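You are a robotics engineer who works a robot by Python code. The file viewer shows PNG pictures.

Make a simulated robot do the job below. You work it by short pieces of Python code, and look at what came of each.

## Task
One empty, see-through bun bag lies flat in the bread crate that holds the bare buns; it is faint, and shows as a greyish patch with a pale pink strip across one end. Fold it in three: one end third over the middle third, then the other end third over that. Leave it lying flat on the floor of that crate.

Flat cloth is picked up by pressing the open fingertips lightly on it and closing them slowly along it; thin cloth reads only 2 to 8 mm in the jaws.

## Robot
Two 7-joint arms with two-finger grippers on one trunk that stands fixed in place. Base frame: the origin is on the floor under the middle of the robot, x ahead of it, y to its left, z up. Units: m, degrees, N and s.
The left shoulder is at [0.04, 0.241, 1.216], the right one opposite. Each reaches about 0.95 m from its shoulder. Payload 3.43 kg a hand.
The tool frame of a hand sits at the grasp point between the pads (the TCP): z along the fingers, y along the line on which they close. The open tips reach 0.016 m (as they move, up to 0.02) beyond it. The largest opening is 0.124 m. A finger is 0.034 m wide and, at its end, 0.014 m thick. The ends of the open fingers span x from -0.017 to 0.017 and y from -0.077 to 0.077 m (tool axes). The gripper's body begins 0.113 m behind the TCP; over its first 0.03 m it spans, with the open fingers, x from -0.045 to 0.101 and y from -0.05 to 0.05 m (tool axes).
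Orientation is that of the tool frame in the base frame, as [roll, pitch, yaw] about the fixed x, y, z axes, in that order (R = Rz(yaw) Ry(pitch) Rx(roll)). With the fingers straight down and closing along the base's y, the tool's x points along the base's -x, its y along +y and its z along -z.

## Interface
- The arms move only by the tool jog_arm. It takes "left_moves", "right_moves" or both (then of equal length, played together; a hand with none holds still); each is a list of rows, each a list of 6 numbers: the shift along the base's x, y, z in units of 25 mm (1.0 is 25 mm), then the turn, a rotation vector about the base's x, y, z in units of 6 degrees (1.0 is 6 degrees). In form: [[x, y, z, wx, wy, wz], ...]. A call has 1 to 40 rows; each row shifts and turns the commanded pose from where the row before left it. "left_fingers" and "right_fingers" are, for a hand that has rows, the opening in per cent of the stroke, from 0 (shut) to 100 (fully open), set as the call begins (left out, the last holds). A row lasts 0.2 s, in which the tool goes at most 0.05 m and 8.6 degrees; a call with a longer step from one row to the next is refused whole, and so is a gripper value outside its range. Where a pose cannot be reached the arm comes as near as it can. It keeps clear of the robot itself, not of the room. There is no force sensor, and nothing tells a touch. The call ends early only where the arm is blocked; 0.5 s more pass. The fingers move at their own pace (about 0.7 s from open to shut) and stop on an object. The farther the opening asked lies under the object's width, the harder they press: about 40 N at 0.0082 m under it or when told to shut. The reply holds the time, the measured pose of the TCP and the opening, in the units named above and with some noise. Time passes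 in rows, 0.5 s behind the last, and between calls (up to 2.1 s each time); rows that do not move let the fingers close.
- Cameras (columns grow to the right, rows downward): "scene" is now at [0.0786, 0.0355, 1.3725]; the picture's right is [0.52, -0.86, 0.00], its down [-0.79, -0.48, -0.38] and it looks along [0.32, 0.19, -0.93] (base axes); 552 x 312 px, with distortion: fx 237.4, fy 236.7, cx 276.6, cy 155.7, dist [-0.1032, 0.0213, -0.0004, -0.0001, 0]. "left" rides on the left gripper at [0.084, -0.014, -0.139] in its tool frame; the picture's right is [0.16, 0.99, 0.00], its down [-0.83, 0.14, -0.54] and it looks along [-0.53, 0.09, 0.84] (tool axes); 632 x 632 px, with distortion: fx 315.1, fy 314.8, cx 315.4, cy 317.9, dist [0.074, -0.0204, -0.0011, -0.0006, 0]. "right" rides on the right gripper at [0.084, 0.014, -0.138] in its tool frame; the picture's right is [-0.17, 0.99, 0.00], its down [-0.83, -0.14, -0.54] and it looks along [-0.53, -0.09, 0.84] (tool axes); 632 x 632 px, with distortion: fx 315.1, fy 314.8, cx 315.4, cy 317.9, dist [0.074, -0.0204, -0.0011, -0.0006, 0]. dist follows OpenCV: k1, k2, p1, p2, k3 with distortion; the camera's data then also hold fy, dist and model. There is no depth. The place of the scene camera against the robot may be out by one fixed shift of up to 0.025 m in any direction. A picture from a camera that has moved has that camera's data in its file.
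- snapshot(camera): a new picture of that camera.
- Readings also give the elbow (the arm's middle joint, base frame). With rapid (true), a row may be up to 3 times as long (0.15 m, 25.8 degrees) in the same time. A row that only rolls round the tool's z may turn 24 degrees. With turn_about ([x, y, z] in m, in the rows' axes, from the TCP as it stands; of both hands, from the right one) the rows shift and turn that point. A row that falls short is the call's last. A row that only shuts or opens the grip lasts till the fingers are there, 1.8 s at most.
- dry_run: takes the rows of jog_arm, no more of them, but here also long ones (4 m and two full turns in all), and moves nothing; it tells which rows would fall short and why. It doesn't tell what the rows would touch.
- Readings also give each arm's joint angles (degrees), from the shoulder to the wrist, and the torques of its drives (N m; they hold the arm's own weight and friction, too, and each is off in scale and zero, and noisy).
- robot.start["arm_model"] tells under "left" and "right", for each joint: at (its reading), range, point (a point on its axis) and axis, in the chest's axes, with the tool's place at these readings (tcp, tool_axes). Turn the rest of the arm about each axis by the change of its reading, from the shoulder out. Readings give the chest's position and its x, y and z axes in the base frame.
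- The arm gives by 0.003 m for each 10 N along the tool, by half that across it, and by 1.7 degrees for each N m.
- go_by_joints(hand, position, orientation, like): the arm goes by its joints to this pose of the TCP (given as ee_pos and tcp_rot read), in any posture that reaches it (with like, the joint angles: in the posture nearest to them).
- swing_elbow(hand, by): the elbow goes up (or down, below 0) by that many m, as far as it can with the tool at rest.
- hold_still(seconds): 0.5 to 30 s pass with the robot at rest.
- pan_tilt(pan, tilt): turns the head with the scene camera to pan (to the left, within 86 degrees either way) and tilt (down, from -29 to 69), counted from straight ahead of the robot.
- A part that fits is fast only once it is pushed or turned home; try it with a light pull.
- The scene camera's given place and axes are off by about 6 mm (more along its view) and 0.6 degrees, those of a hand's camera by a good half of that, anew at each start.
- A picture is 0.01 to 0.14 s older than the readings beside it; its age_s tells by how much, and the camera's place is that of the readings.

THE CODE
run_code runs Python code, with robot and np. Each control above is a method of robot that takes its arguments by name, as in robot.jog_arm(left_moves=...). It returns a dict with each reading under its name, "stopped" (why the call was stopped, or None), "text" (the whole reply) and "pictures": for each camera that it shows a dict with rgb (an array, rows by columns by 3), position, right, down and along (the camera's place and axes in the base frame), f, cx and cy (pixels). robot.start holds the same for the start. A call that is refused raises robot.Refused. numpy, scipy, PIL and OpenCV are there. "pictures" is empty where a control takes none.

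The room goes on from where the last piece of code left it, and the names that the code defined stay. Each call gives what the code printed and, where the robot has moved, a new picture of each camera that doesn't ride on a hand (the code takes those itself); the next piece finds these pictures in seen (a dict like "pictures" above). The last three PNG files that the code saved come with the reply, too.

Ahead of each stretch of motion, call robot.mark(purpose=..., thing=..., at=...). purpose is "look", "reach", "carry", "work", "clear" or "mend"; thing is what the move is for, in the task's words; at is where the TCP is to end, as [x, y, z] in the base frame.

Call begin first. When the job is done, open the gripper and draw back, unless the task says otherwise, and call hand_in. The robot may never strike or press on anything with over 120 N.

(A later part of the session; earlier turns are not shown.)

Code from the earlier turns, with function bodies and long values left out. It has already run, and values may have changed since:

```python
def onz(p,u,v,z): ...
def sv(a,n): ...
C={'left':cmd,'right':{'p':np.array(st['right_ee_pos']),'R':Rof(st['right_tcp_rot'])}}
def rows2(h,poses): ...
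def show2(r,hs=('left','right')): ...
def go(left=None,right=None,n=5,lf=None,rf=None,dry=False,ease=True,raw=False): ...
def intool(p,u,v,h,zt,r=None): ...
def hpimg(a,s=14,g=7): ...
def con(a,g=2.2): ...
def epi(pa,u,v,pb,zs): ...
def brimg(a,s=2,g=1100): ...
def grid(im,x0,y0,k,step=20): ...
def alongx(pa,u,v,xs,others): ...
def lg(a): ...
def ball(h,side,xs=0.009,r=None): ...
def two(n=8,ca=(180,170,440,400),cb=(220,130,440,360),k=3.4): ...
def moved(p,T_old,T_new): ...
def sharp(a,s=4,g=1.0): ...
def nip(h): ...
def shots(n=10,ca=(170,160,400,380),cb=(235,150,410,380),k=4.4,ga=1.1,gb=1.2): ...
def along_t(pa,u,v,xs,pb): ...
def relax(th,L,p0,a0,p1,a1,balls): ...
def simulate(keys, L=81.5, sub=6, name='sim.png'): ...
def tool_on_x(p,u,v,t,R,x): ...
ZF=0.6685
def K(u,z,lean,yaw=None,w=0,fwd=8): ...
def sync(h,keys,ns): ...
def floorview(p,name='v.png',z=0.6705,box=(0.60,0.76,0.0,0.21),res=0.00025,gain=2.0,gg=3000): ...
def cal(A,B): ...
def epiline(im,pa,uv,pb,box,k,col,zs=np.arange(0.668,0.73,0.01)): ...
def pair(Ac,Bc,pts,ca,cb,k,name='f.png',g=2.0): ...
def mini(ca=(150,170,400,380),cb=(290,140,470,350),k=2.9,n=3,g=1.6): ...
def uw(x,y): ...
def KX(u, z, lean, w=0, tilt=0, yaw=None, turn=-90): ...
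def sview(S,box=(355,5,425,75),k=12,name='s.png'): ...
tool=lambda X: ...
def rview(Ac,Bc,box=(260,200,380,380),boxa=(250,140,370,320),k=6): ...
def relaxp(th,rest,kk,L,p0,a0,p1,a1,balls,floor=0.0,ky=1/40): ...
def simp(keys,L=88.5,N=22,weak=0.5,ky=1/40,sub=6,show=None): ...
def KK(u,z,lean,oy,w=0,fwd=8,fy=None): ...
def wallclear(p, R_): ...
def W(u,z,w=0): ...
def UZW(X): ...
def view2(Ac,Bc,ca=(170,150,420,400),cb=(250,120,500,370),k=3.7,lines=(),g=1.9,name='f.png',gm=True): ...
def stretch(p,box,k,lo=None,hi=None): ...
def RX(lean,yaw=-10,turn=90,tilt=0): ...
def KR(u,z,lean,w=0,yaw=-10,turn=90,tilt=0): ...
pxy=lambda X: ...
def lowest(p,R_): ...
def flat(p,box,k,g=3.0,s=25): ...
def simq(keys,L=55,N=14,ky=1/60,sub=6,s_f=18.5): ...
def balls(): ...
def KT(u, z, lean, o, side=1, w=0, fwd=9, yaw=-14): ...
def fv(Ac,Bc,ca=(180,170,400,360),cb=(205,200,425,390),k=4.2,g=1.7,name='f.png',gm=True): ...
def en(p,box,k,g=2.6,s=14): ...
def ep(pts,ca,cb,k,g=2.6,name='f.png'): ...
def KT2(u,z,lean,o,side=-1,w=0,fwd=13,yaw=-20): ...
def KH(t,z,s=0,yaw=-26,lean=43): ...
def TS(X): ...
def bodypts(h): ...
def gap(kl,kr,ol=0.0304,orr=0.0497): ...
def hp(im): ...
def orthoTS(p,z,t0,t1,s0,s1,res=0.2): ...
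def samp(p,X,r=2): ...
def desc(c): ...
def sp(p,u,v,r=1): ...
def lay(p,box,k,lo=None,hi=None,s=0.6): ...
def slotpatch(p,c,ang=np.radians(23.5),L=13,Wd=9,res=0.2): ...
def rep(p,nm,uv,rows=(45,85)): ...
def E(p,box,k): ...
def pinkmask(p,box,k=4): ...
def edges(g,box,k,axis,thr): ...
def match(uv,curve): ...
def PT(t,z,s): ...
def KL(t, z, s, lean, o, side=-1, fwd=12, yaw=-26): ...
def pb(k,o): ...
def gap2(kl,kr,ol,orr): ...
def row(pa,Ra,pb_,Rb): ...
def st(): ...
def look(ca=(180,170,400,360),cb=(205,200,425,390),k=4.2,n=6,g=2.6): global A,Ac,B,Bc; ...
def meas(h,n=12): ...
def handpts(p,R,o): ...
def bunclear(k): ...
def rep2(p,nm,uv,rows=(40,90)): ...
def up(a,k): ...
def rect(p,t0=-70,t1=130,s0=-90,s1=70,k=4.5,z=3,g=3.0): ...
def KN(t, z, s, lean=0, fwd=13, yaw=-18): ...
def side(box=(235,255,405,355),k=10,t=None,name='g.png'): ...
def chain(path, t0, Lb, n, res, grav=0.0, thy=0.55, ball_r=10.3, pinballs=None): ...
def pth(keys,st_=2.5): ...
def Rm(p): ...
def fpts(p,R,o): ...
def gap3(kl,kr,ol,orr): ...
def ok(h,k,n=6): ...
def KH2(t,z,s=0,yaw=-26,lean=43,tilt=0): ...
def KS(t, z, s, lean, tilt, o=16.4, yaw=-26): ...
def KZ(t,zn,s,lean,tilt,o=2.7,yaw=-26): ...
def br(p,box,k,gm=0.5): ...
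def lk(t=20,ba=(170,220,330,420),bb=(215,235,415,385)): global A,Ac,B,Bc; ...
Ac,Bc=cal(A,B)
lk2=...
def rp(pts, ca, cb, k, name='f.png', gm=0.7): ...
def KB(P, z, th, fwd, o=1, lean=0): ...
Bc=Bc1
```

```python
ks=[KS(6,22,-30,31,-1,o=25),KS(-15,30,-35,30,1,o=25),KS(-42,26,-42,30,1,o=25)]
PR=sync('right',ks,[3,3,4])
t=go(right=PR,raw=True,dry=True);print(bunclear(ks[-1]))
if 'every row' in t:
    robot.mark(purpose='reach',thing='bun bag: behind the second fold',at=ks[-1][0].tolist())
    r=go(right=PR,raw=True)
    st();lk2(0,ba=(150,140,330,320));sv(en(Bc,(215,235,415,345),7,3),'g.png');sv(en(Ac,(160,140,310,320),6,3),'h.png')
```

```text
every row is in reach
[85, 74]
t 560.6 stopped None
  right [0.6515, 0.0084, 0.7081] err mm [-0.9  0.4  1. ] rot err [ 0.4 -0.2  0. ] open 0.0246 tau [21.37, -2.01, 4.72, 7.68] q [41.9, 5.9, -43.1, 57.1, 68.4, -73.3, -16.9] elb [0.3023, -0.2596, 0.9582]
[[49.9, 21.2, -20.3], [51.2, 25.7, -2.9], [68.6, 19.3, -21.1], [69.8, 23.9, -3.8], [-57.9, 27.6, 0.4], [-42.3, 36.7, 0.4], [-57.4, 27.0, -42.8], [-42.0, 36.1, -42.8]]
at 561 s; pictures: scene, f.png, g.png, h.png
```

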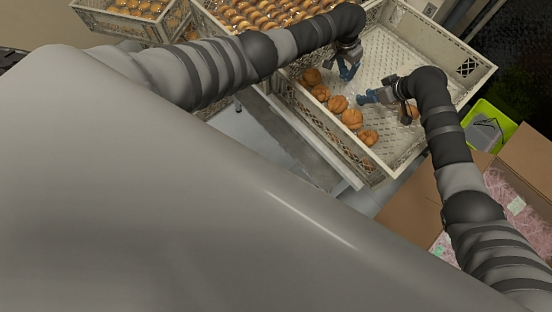

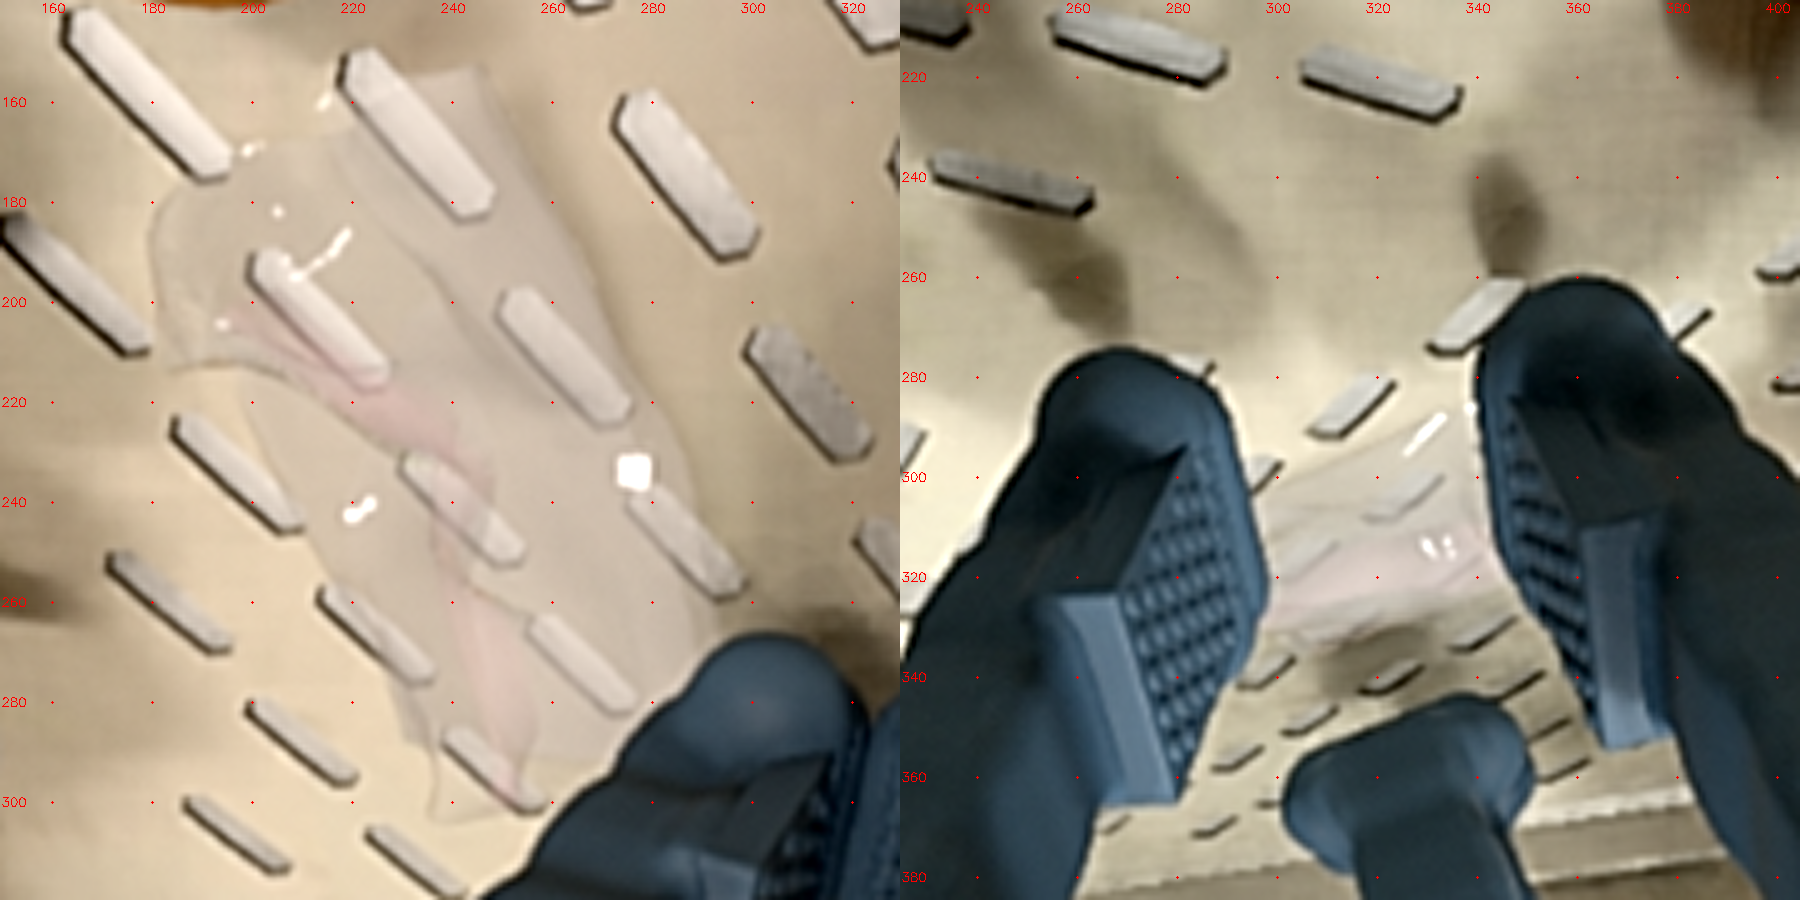

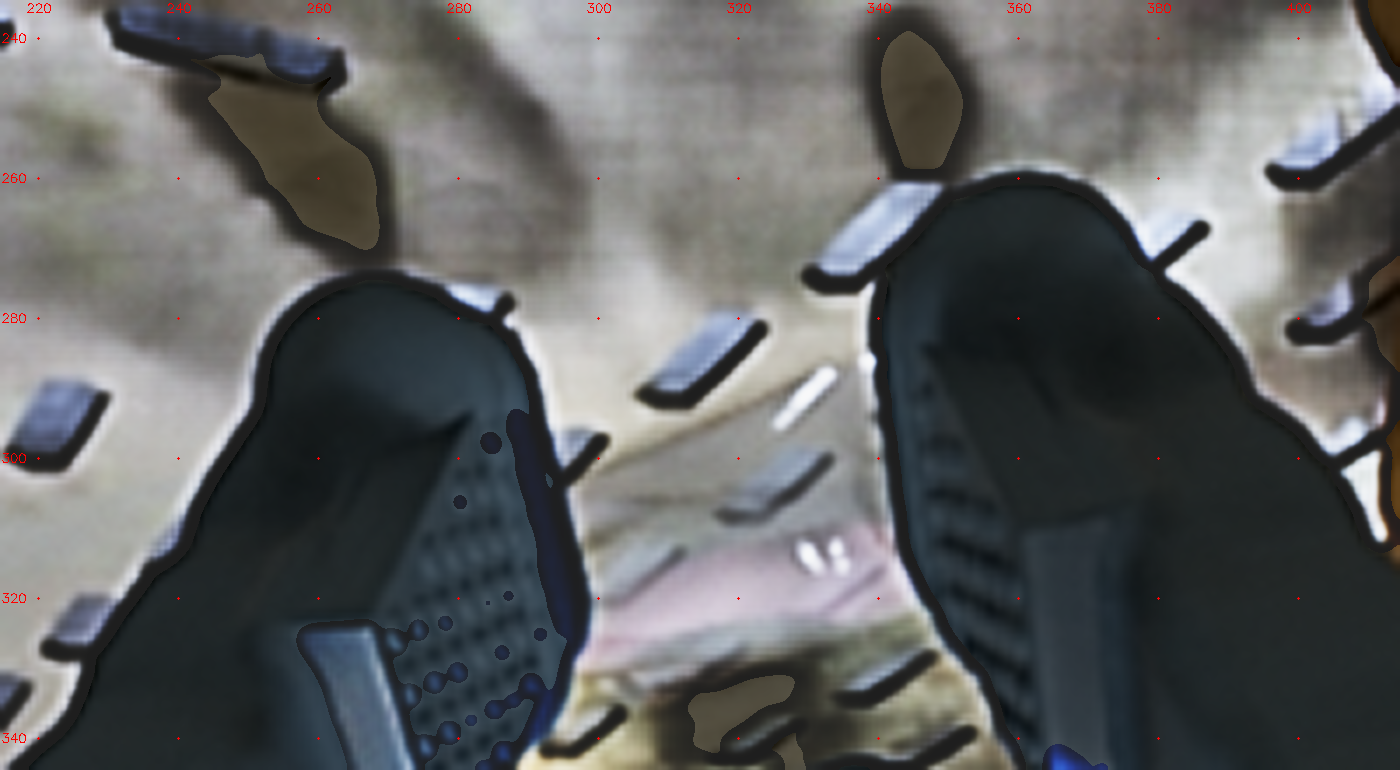

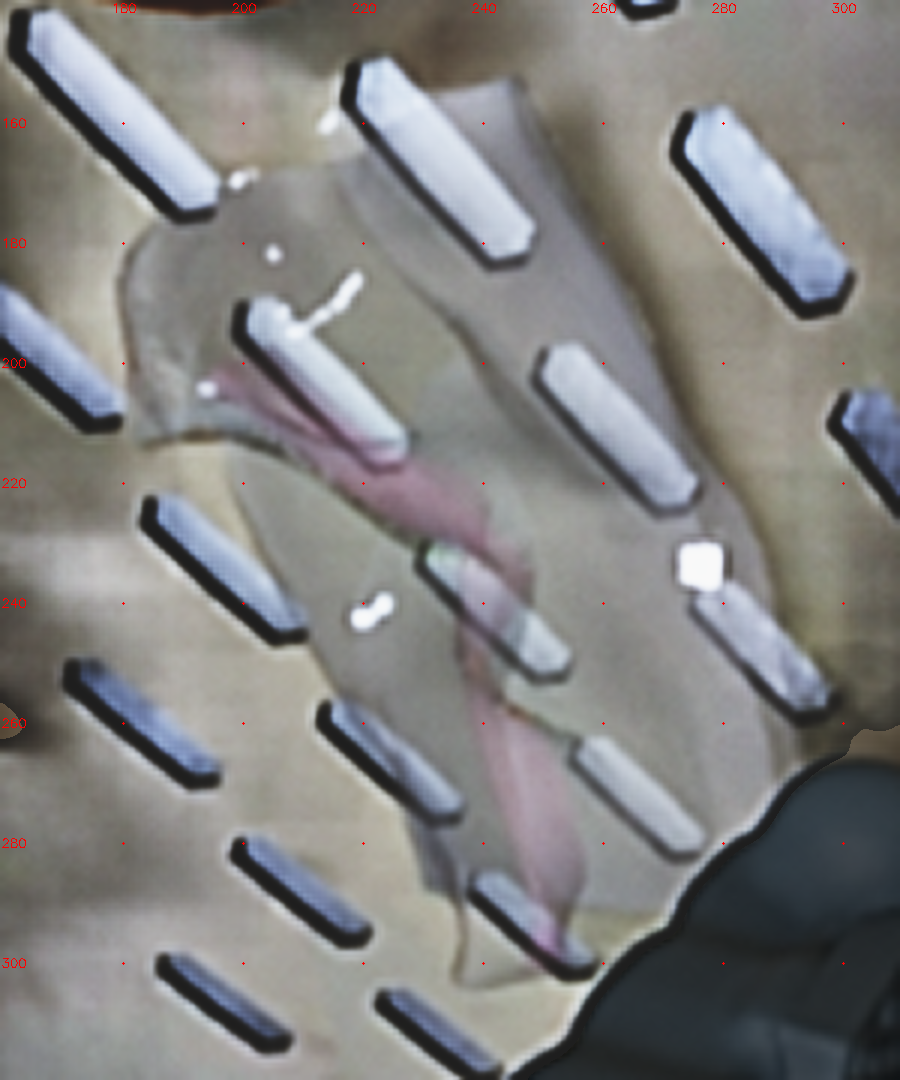

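```python
for uv in [(246,153),(293,265),(285,290),(232,288),(236,304),(196,216),(180,185),(252,280),(243,240),(196,202),(183,213)]:
    print(uv,[TS(onz(Ac,*uv,ZF+z/1000)).tolist() for z in (3,10,20)])
for P,th,fw in [((19,12),0,17),((19,12),10,17),((22,12),0,17)]:
    k=KB(P,4,th,fw);print(P,th,ok('left',k,8),wallclear(*k))
    for yw,ln in [(-26,30),(-26,38),(-40,34),(-50,34)]:
        print('   ',yw,ln,[gap3(k,KS(t,10.5,-44,ln,0,o=1,yaw=yw),1,1) for t in (0,12,24)])
```

```text
(246, 153) [[11.8, 3.0, -67.3], [13.9, 10.0, -70.3], [16.8, 20.0, -74.5]]
(293, 265) [[40.2, 3.0, -14.9], [40.8, 10.0, -20.4], [41.7, 20.0, -28.3]]
(285, 290) [[38.1, 3.0, 5.4], [38.8, 10.0, -1.1], [39.9, 20.0, -10.4]]
(232, 288) [[5.4, 3.0, 15.1], [7.6, 10.0, 8.1], [11.0, 20.0, -1.9]]
(236, 304) [[8.0, 3.0, 28.7], [10.2, 10.0, 21.0], [13.4, 20.0, 10.0]]
(196, 216) [[-13.2, 3.0, -29.4], [-9.9, 10.0, -34.3], [-5.3, 20.0, -41.2]]
(180, 185) [[-19.5, 3.0, -43.9], [-15.8, 10.0, -48.0], [-10.8, 20.0, -53.9]]
(252, 280) [[17.6, 3.0, 4.2], [19.2, 10.0, -2.3], [21.8, 20.0, -11.6]]
(243, 240) [[11.4, 3.0, -22.6], [13.4, 10.0, -27.8], [16.3, 20.0, -35.2]]
(196, 202) [[-12.5, 3.0, -37.4], [-9.2, 10.0, -41.8], [-4.6, 20.0, -48.2]]
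(183, 213) [[-19.9, 3.0, -29.1], [-16.2, 10.0, -34.0], [-11.1, 20.0, -40.9]]
(19, 12) 0 True (59, 229)
    -26 30 [(11.8, 4.4), (8.6, 3.0), (5.3, 1.5)]
    -26 38 [(13.3, 18.2), (9.4, 6.7), (7.0, 2.5)]
    -40 34 [(16.4, 7.8), (11.2, 3.0), (10.4, 1.9)]
    -50 34 [(18.7, 5.2), (13.3, 1.6), (12.6, 2.0)]
(19, 12) 10 True (38, 228)
    -26 30 [(12.1, 3.6), (8.7, 0.3), (5.7, 1.9)]
    -26 38 [(13.4, 16.1), (9.4, 5.4), (6.9, 2.0)]
    -40 34 [(16.9, 18.3), (10.5, 7.0), (9.4, 2.5)]
    -50 34 [(19.6, 12.7), (13.4, 4.8), (11.4, 2.8)]
(22, 12) 0 True (56, 232)
    -26 30 [(13.2, 5.8), (9.8, 2.5), (6.5, 1.9)]
    -26 38 [(14.6, 21.2), (10.6, 9.5), (8.0, 4.4)]
    -40 34 [(18.1, 9.7), (11.7, 3.6), (10.6, 3.2)]
    -50 34 [(20.6, 6.6), (14.7, 1.8), (12.7, 1.3)]
at 561 s; pictures: scene
```

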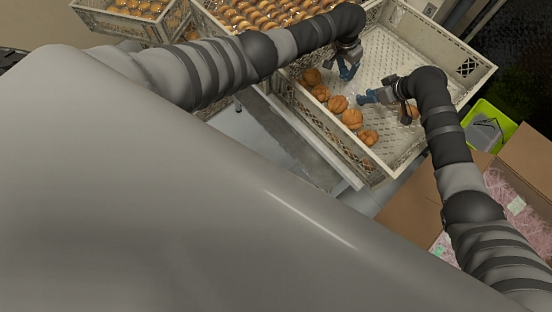

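```python
k1=KB((35,-9),20,0,15,lean=2);k2=KB((32.5,-9),4,0,15,lean=2);k3=KB((33,5),4,0,15,lean=2)
print(gap3(k3,KS(14,10.5,-40,36,0,o=1),1,1),gap3(k3,KS(20,10.5,-40,40,0,o=1),1,1),wallclear(*k3))
PL=sync('left',[k1,k2,k2,k3],[3,4,1,4])
t=go(left=PL,raw=True,dry=True)
if 'every row' in t:
    robot.mark(purpose='work',thing='bun bag: pin it and draw it clear of the buns',at=k3[0].tolist())
    r=go(left=PL,raw=True)
    st();lk2(0,ba=(180,170,360,350));sv(en(Bc,(215,235,415,345),7,3),'g.png');sv(en(Ac,(190,170,340,350),6,3),'h.png')
```

```text
(4.7, 9.1) (2.0, 11.4) (48, 239)
every row is in reach
t 563.6 stopped None
  left [0.7201, 0.0822, 0.6872] err mm [-3.3  1.   3.3] rot err [0.1 0.6 0.5] open 0.0002 tau [24.94, -1.31, 2.96, 5.95] q [59.0, -5.6, -45.5, 17.4, 55.6, -68.2, 11.7] elb [0.3624, 0.1846, 1.0471]
[[32.8, 7.4, 1.5], [32.9, 11.9, 19.0], [51.6, 8.1, 1.4], [51.6, 12.5, 18.8], [-58.0, 27.6, 0.3], [-42.6, 36.7, 0.3], [-57.7, 27.0, -42.9], [-42.2, 36.1, -43.0]]
at 564 s; pictures: scene, f.png, g.png, h.png
```

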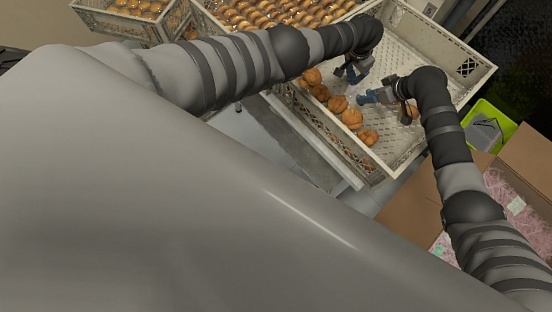

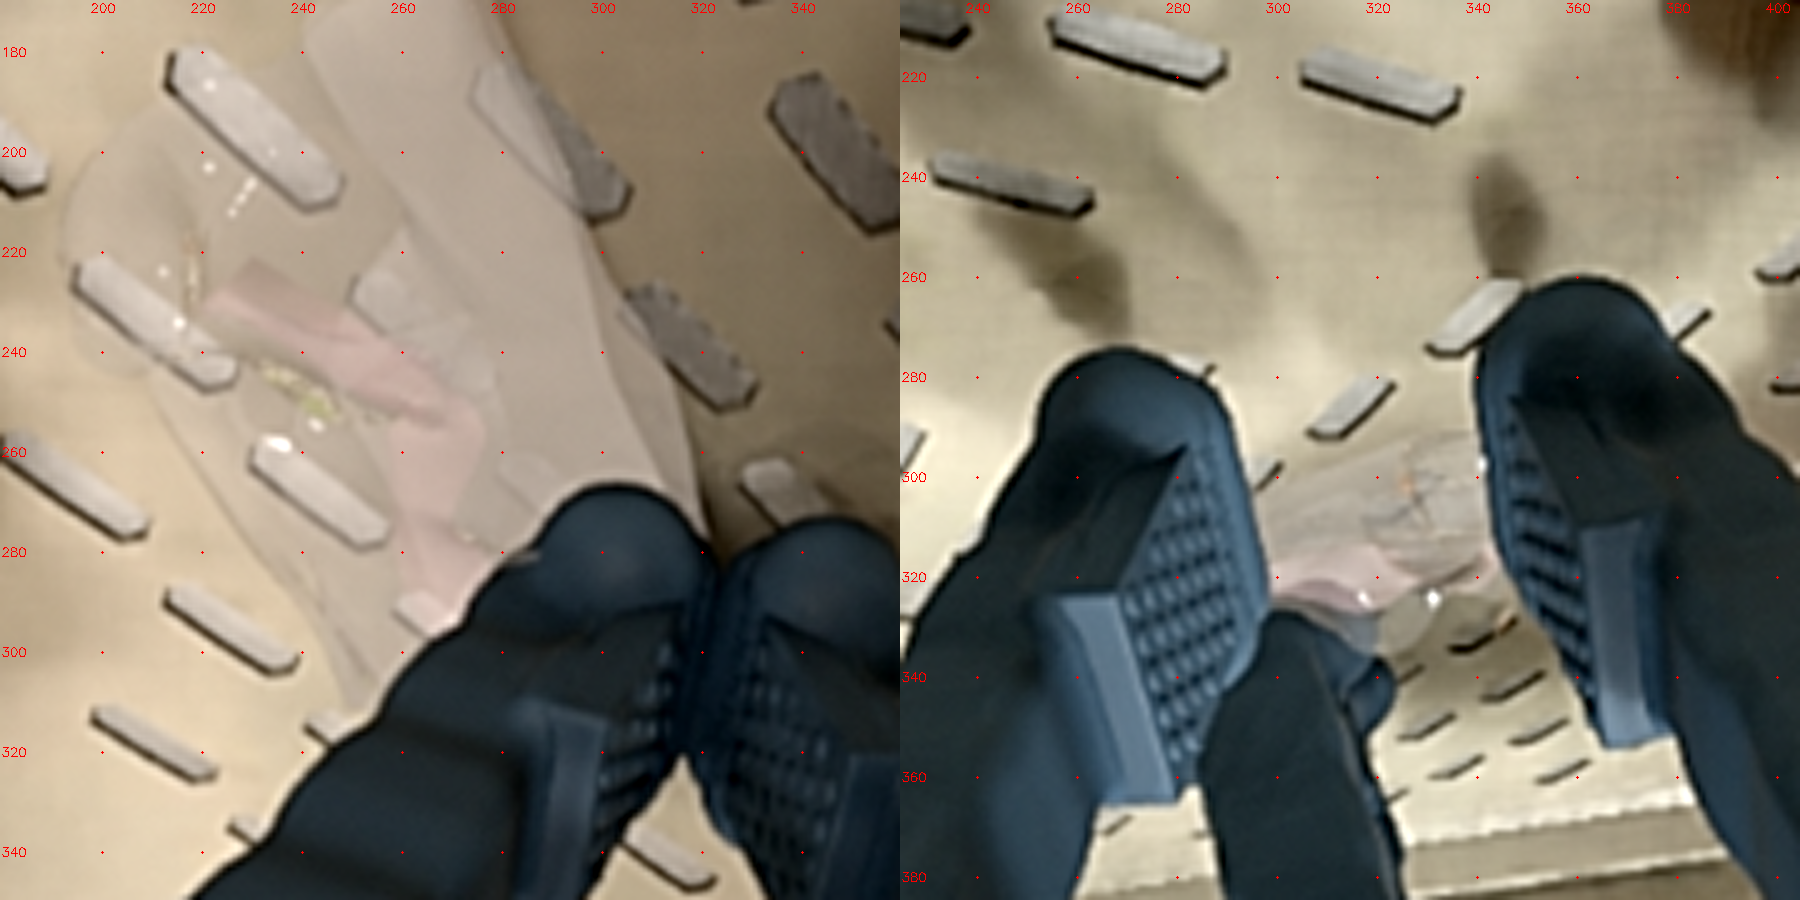

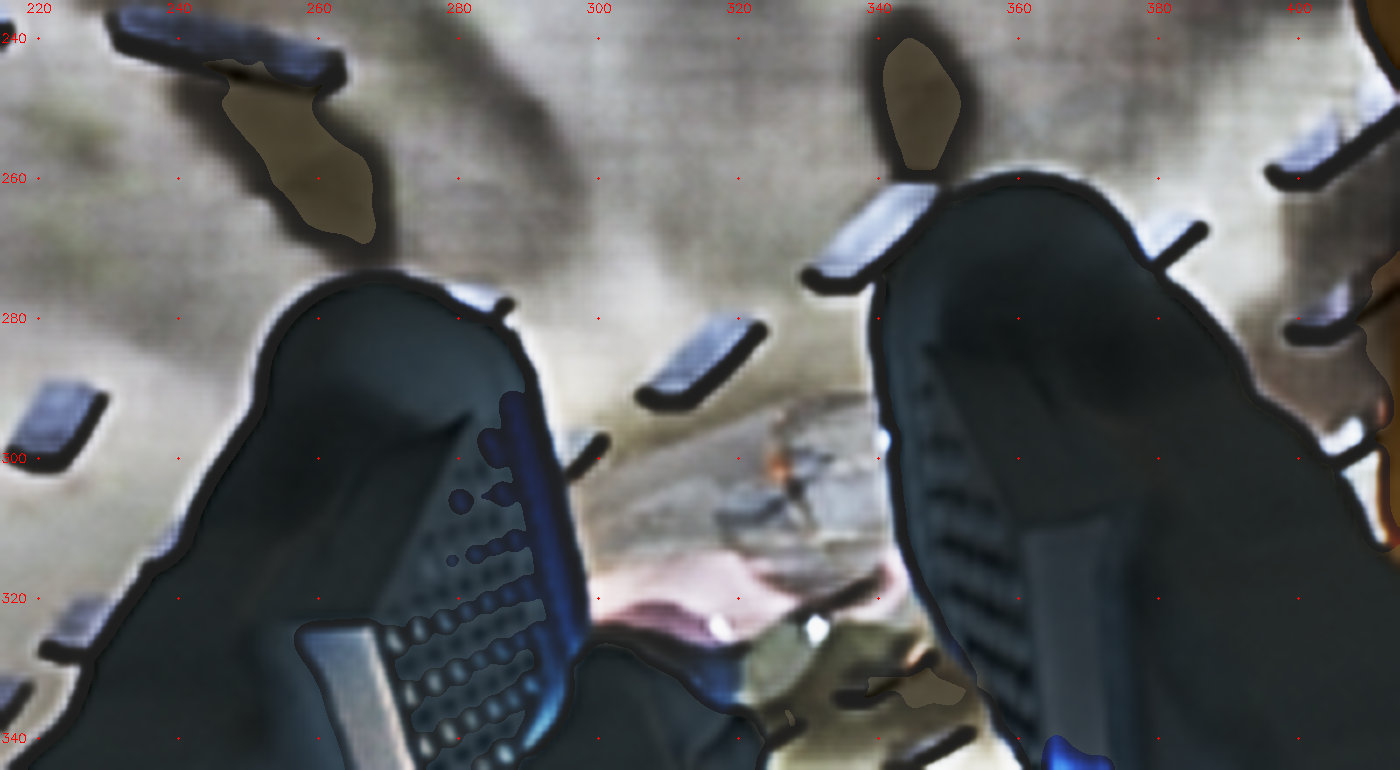

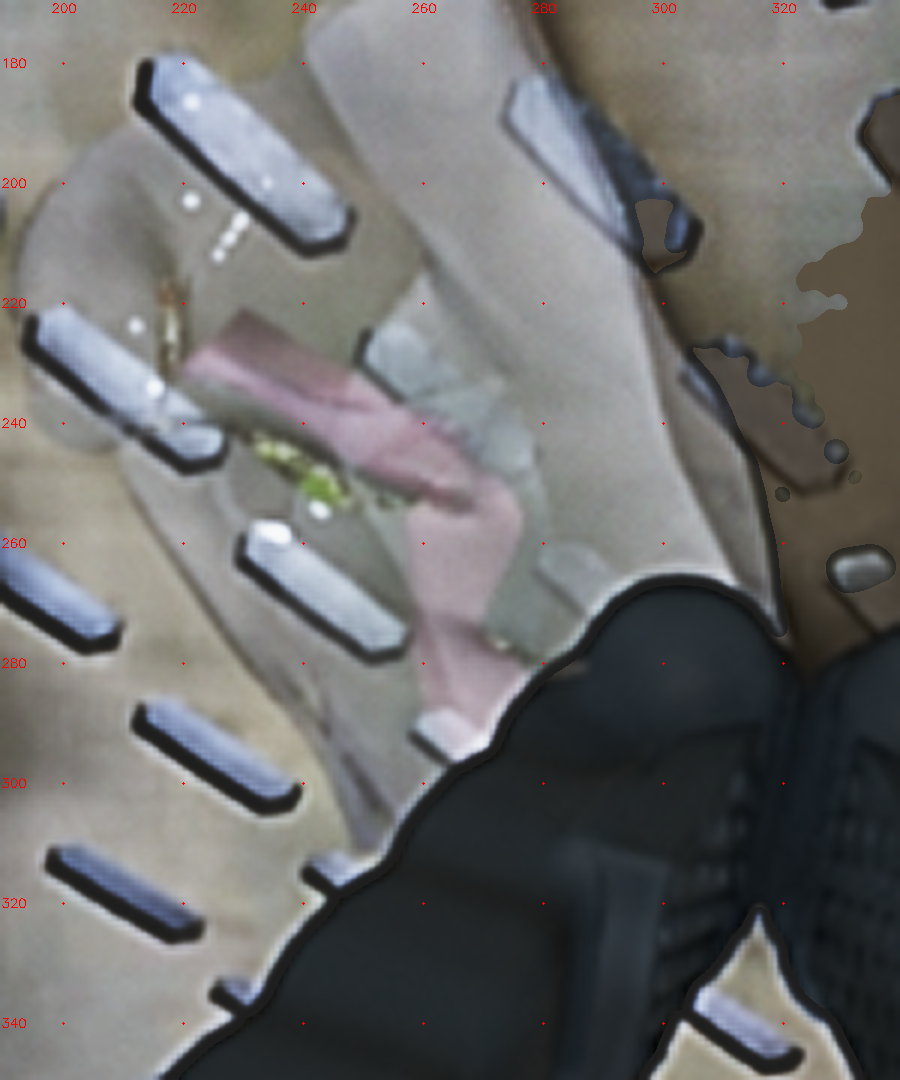

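```python
for nm,uv in [('peak',(205,244)),('pink end lo',(220,231)),('pink end hi',(230,221)),('hinge near',(194,215)),('hinge2',(210,248)),('hinge3',(240,288)),('ridge',(240,250)),('pink crest',(268,255)),('heel near',(272,163)),('heel',(318,258))]:
    print(nm,[TS(onz(Ac,*uv,ZF+z/1000)).tolist() for z in (3,10,20,28)])
ep([(205,244),(220,231),(230,221),(240,250),(268,255),(222,244)],(190,170,320,320),(275,265,385,365),6,2.5,'f.png')
```

```text
peak [[-18.4, 3.0, -11.3], [-16.2, 10.0, -16.6], [-13.0, 20.0, -24.0], [-10.5, 28.0, -30.0]]
pink end lo [[-11.0, 3.0, -19.8], [-9.2, 10.0, -24.5], [-6.6, 20.0, -31.3], [-4.5, 28.0, -36.8]]
pink end hi [[-6.3, 3.0, -25.8], [-4.7, 10.0, -30.3], [-2.5, 20.0, -36.6], [-0.8, 28.0, -41.6]]
hinge near [[-21.5, 3.0, -25.8], [-19.1, 10.0, -30.2], [-15.7, 20.0, -36.5], [-13.0, 28.0, -41.6]]
hinge2 [[-16.2, 3.0, -9.5], [-14.2, 10.0, -14.8], [-11.2, 20.0, -22.4], [-8.8, 28.0, -28.5]]
hinge3 [[-2.8, 3.0, 14.0], [-1.4, 10.0, 7.4], [0.6, 20.0, -2.1], [2.1, 28.0, -9.7]]
ridge [[-2.2, 3.0, -11.0], [-0.9, 10.0, -16.3], [1.0, 20.0, -23.7], [2.5, 28.0, -29.7]]
pink crest [[11.1, 3.0, -10.5], [11.8, 10.0, -15.8], [12.6, 20.0, -23.3], [13.3, 28.0, -29.3]]
heel near [[10.8, 3.0, -53.8], [11.4, 10.0, -56.7], [12.3, 20.0, -60.9], [13.0, 28.0, -64.2]]
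heel [[35.5, 3.0, -13.2], [34.9, 10.0, -18.2], [33.7, 20.0, -25.6], [32.9, 28.0, -31.4]]
at 564 s; pictures: f.png
```

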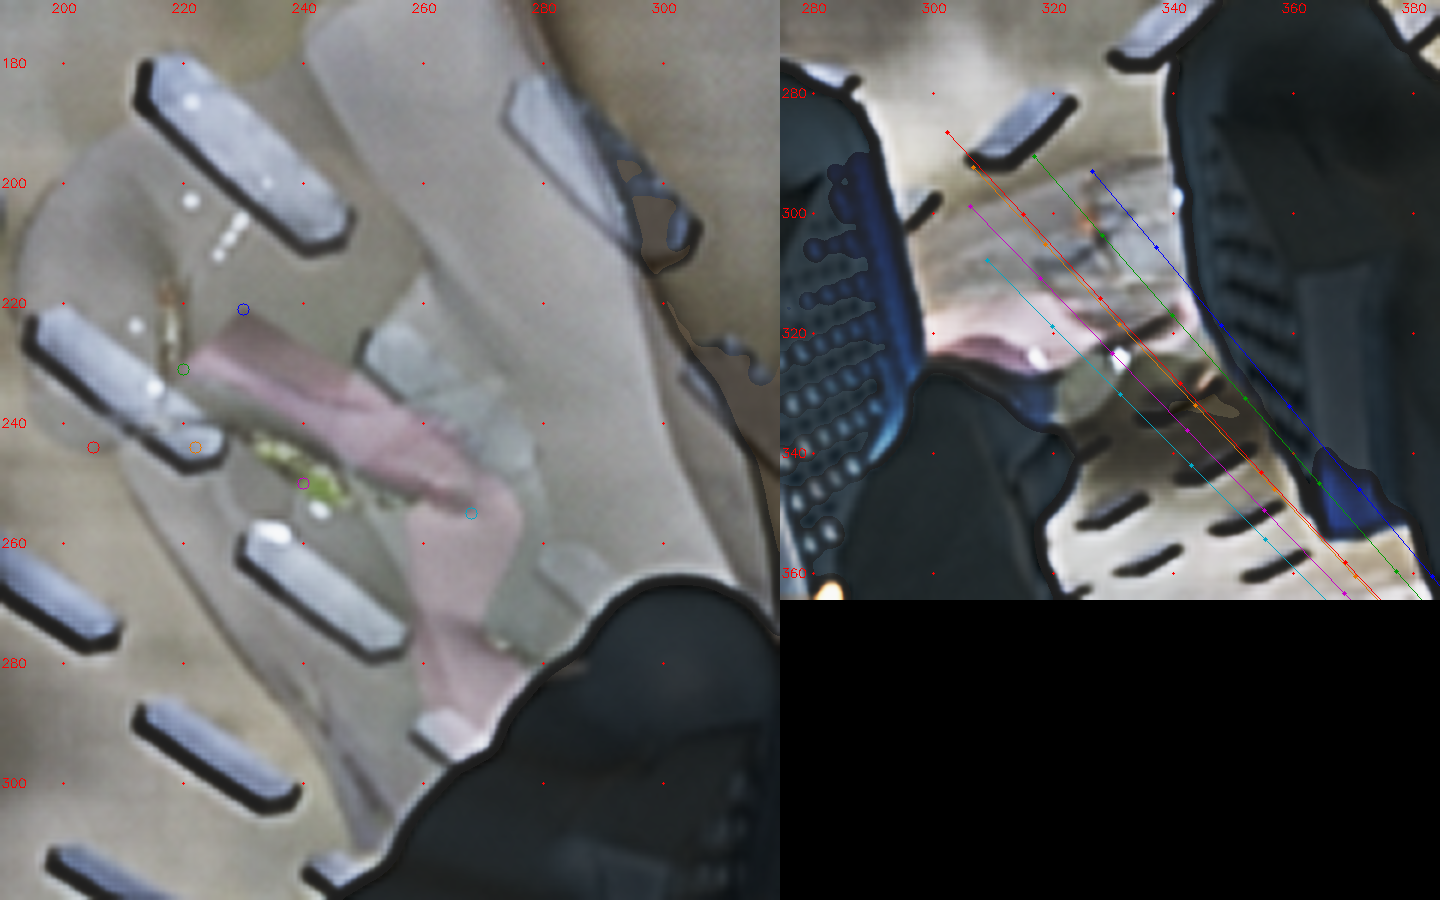

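```python
kl=(C['left']['p'],C['left']['R'])
ks=[KS(-20,39,-34,30,0,o=1),KS(0,39,-30,30,0,o=1),KS(2,19,-33,30,0,o=1)]
PR=sync('right',ks,[3,3,5])
t=go(right=PR,raw=True,dry=True);g_=[gap3(kl,b,1,1) for b in PR];print(g_[3:])
if 'every row' in t and min(x[1] for x in g_)>5:
    robot.mark(purpose='work',thing='bun bag: flatten the near corner of the pink third',at=ks[-1][0].tolist())
    r=go(right=PR,raw=True,rf=1/1.24)
    st();lk2(0,ba=(170,150,350,330));sv(en(Bc,(215,205,415,335),7,3),'g.png');sv(en(Ac,(170,150,320,330),6,3),'h.png')
```

```text
every row is in reach
[(24.1, 23.3), (16.3, 16.8), (12.3, 13.9), (11.2, 12.4), (10.6, 10.0), (10.4, 8.0), (11.0, 7.4), (11.5, 8.0)]
t 566.3 stopped None
  right [0.6665, 0.0489, 0.7014] err mm [-2.7 -0.   1.6] rot err [ 0.1 -0.2 -0. ] open 0.0 tau [22.05, -3.51, 3.37, 7.72] q [46.8, -1.6, -43.3, 43.2, 67.6, -68.6, -22.3] elb [0.3218, -0.2093, 0.981]
[[32.7, 7.4, 1.7], [32.7, 11.9, 19.1], [51.4, 8.1, 1.5], [51.5, 12.5, 19.0], [-14.8, 20.6, -16.3], [0.8, 29.7, -16.3], [-14.8, 20.6, -34.9], [0.8, 29.6, -34.9]]
at 566 s; pictures: scene, f.png, g.png, h.png
```

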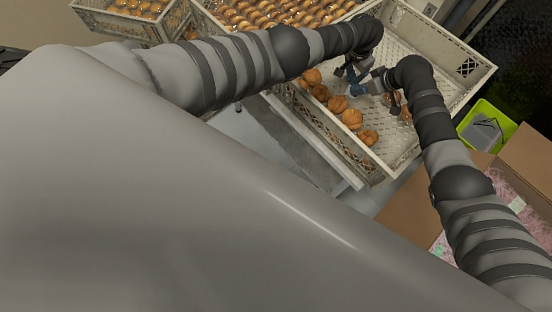

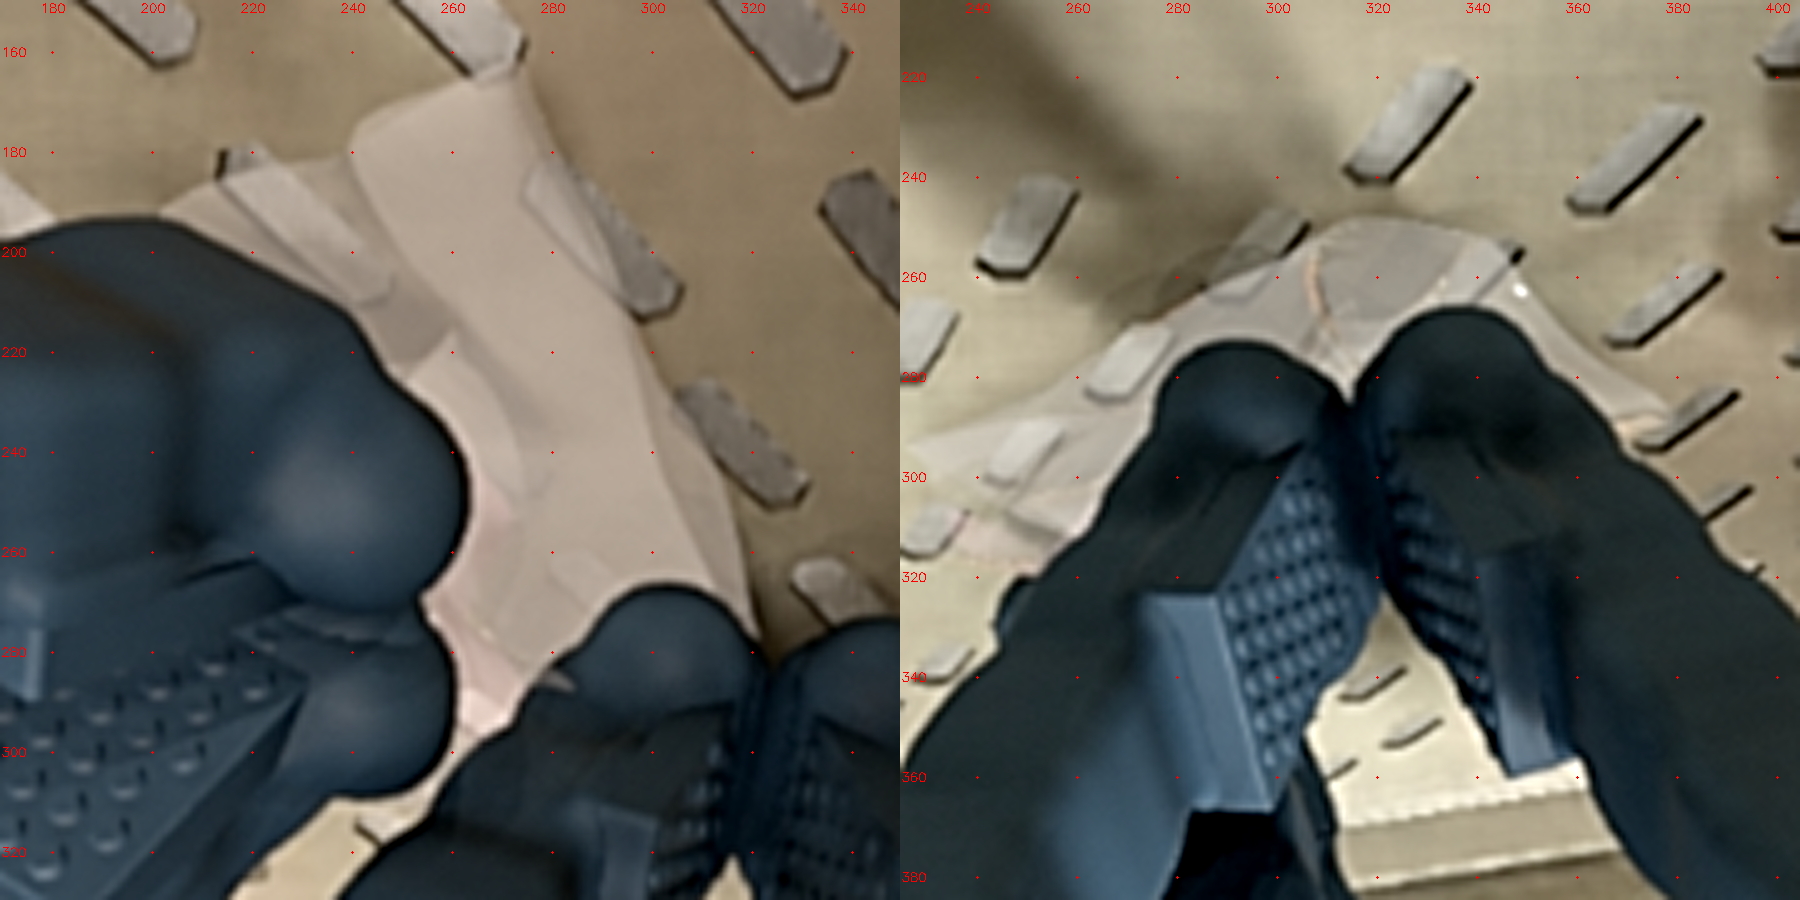

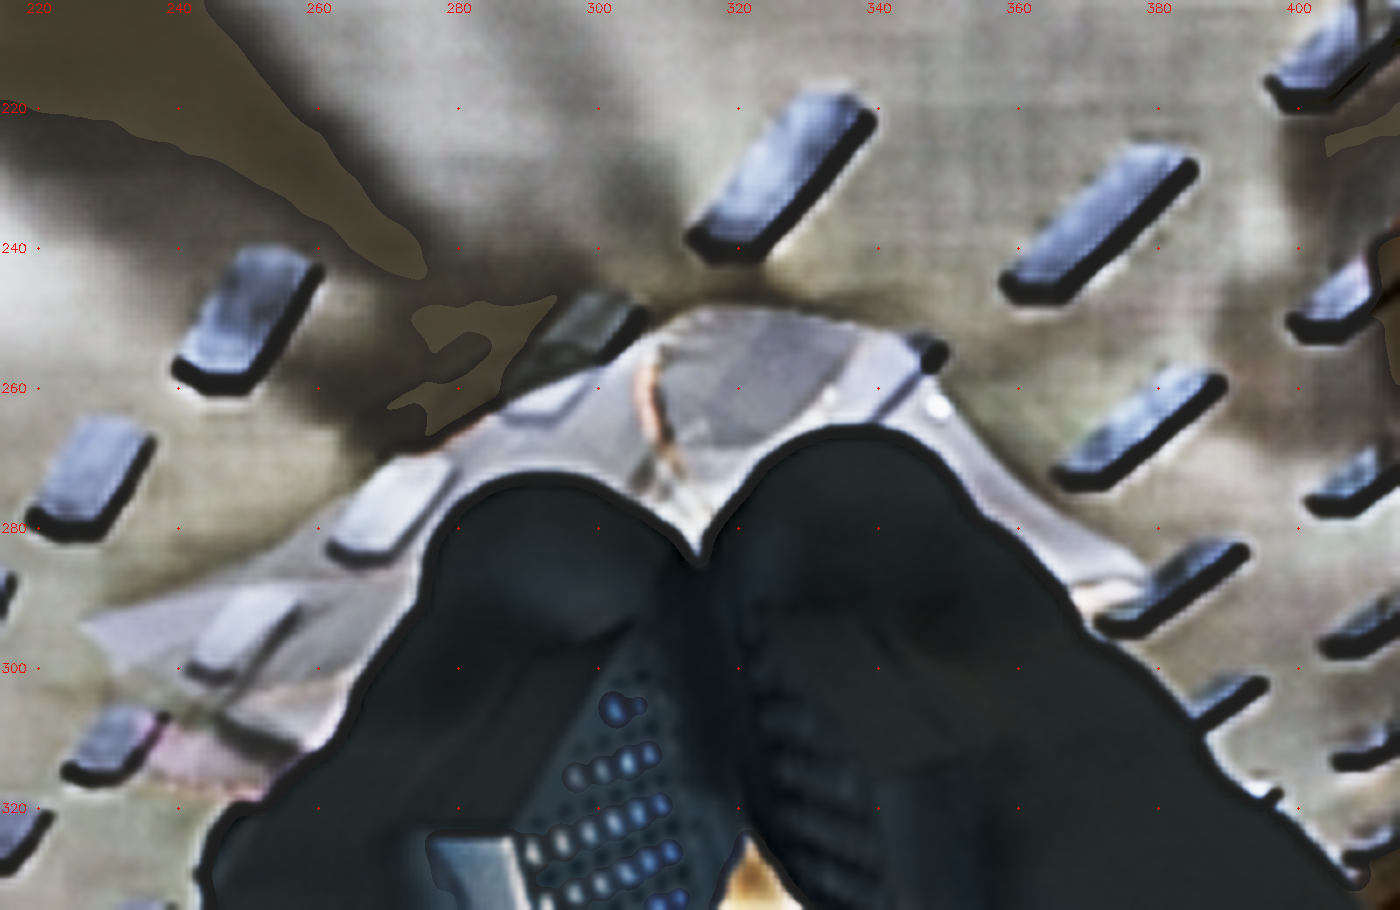

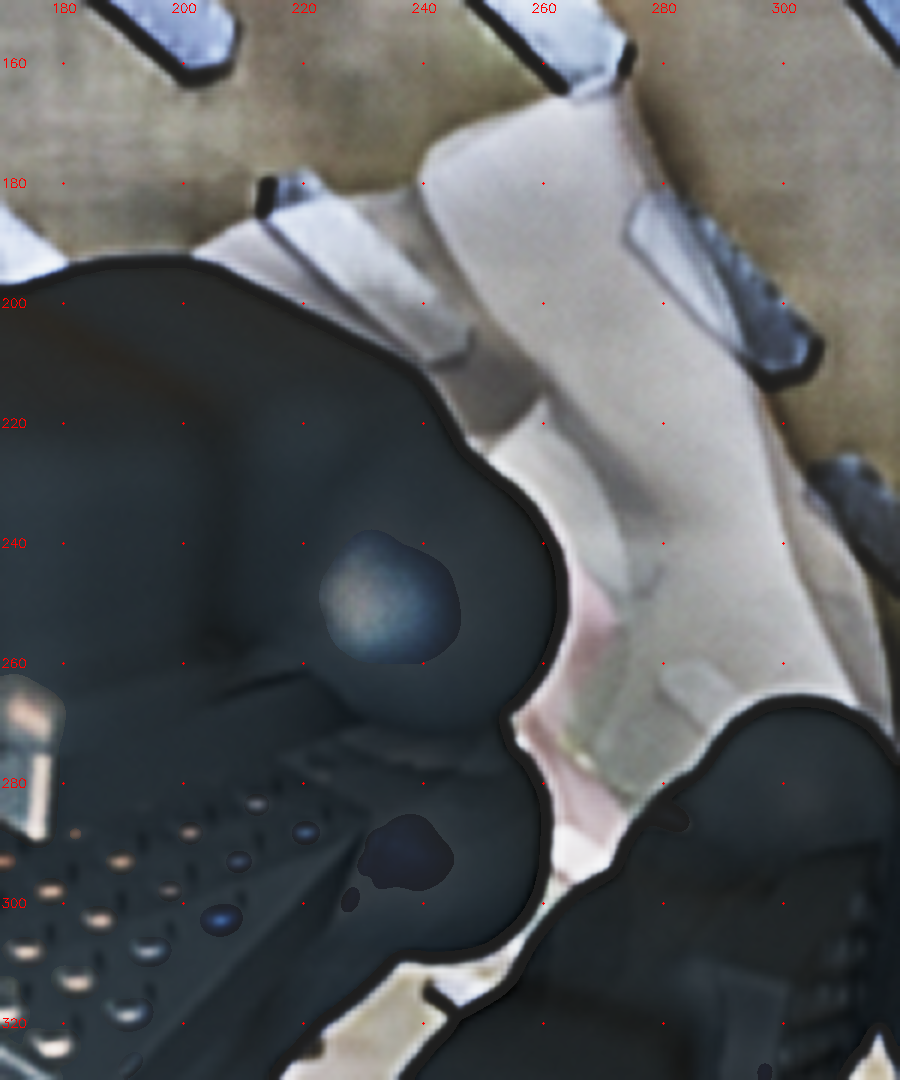

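```python
ks=[KS(-4,21,-27,30,0,o=1),KS(-9,24,-20,30,0,o=1)]
PR=sync('right',ks,[3,3])
t=go(right=PR,raw=True,dry=True)
if 'every row' in t:
    robot.mark(purpose='work',thing='bun bag: flatten the near corner of the pink third',at=ks[-1][0].tolist())
    r=go(right=PR,raw=True)
    st();lk2(0,ba=(170,150,350,330));sv(en(Bc,(215,225,415,345),7,3),'g.png');sv(en(Ac,(170,150,320,330),6,3),'h.png')
```

```text
every row is in reach
t 568.0 stopped None
  right [0.6758, 0.0341, 0.7047] err mm [-0.3  0.8 -0.1] rot err [ 0.2 -0.3 -0.1] open 0.0 tau [23.49, -3.65, 3.66, 7.07] q [47.4, -0.6, -42.5, 42.8, 68.9, -69.4, -23.7] elb [0.3247, -0.2203, 0.9839]
[[32.7, 7.4, 1.7], [32.7, 11.9, 19.1], [51.4, 8.1, 1.5], [51.5, 12.5, 19.0], [-24.0, 23.9, -1.4], [-8.5, 33.0, -1.5], [-24.0, 23.9, -20.0], [-8.5, 32.9, -20.1]]
at 568 s; pictures: scene, f.png, g.png, h.png
```

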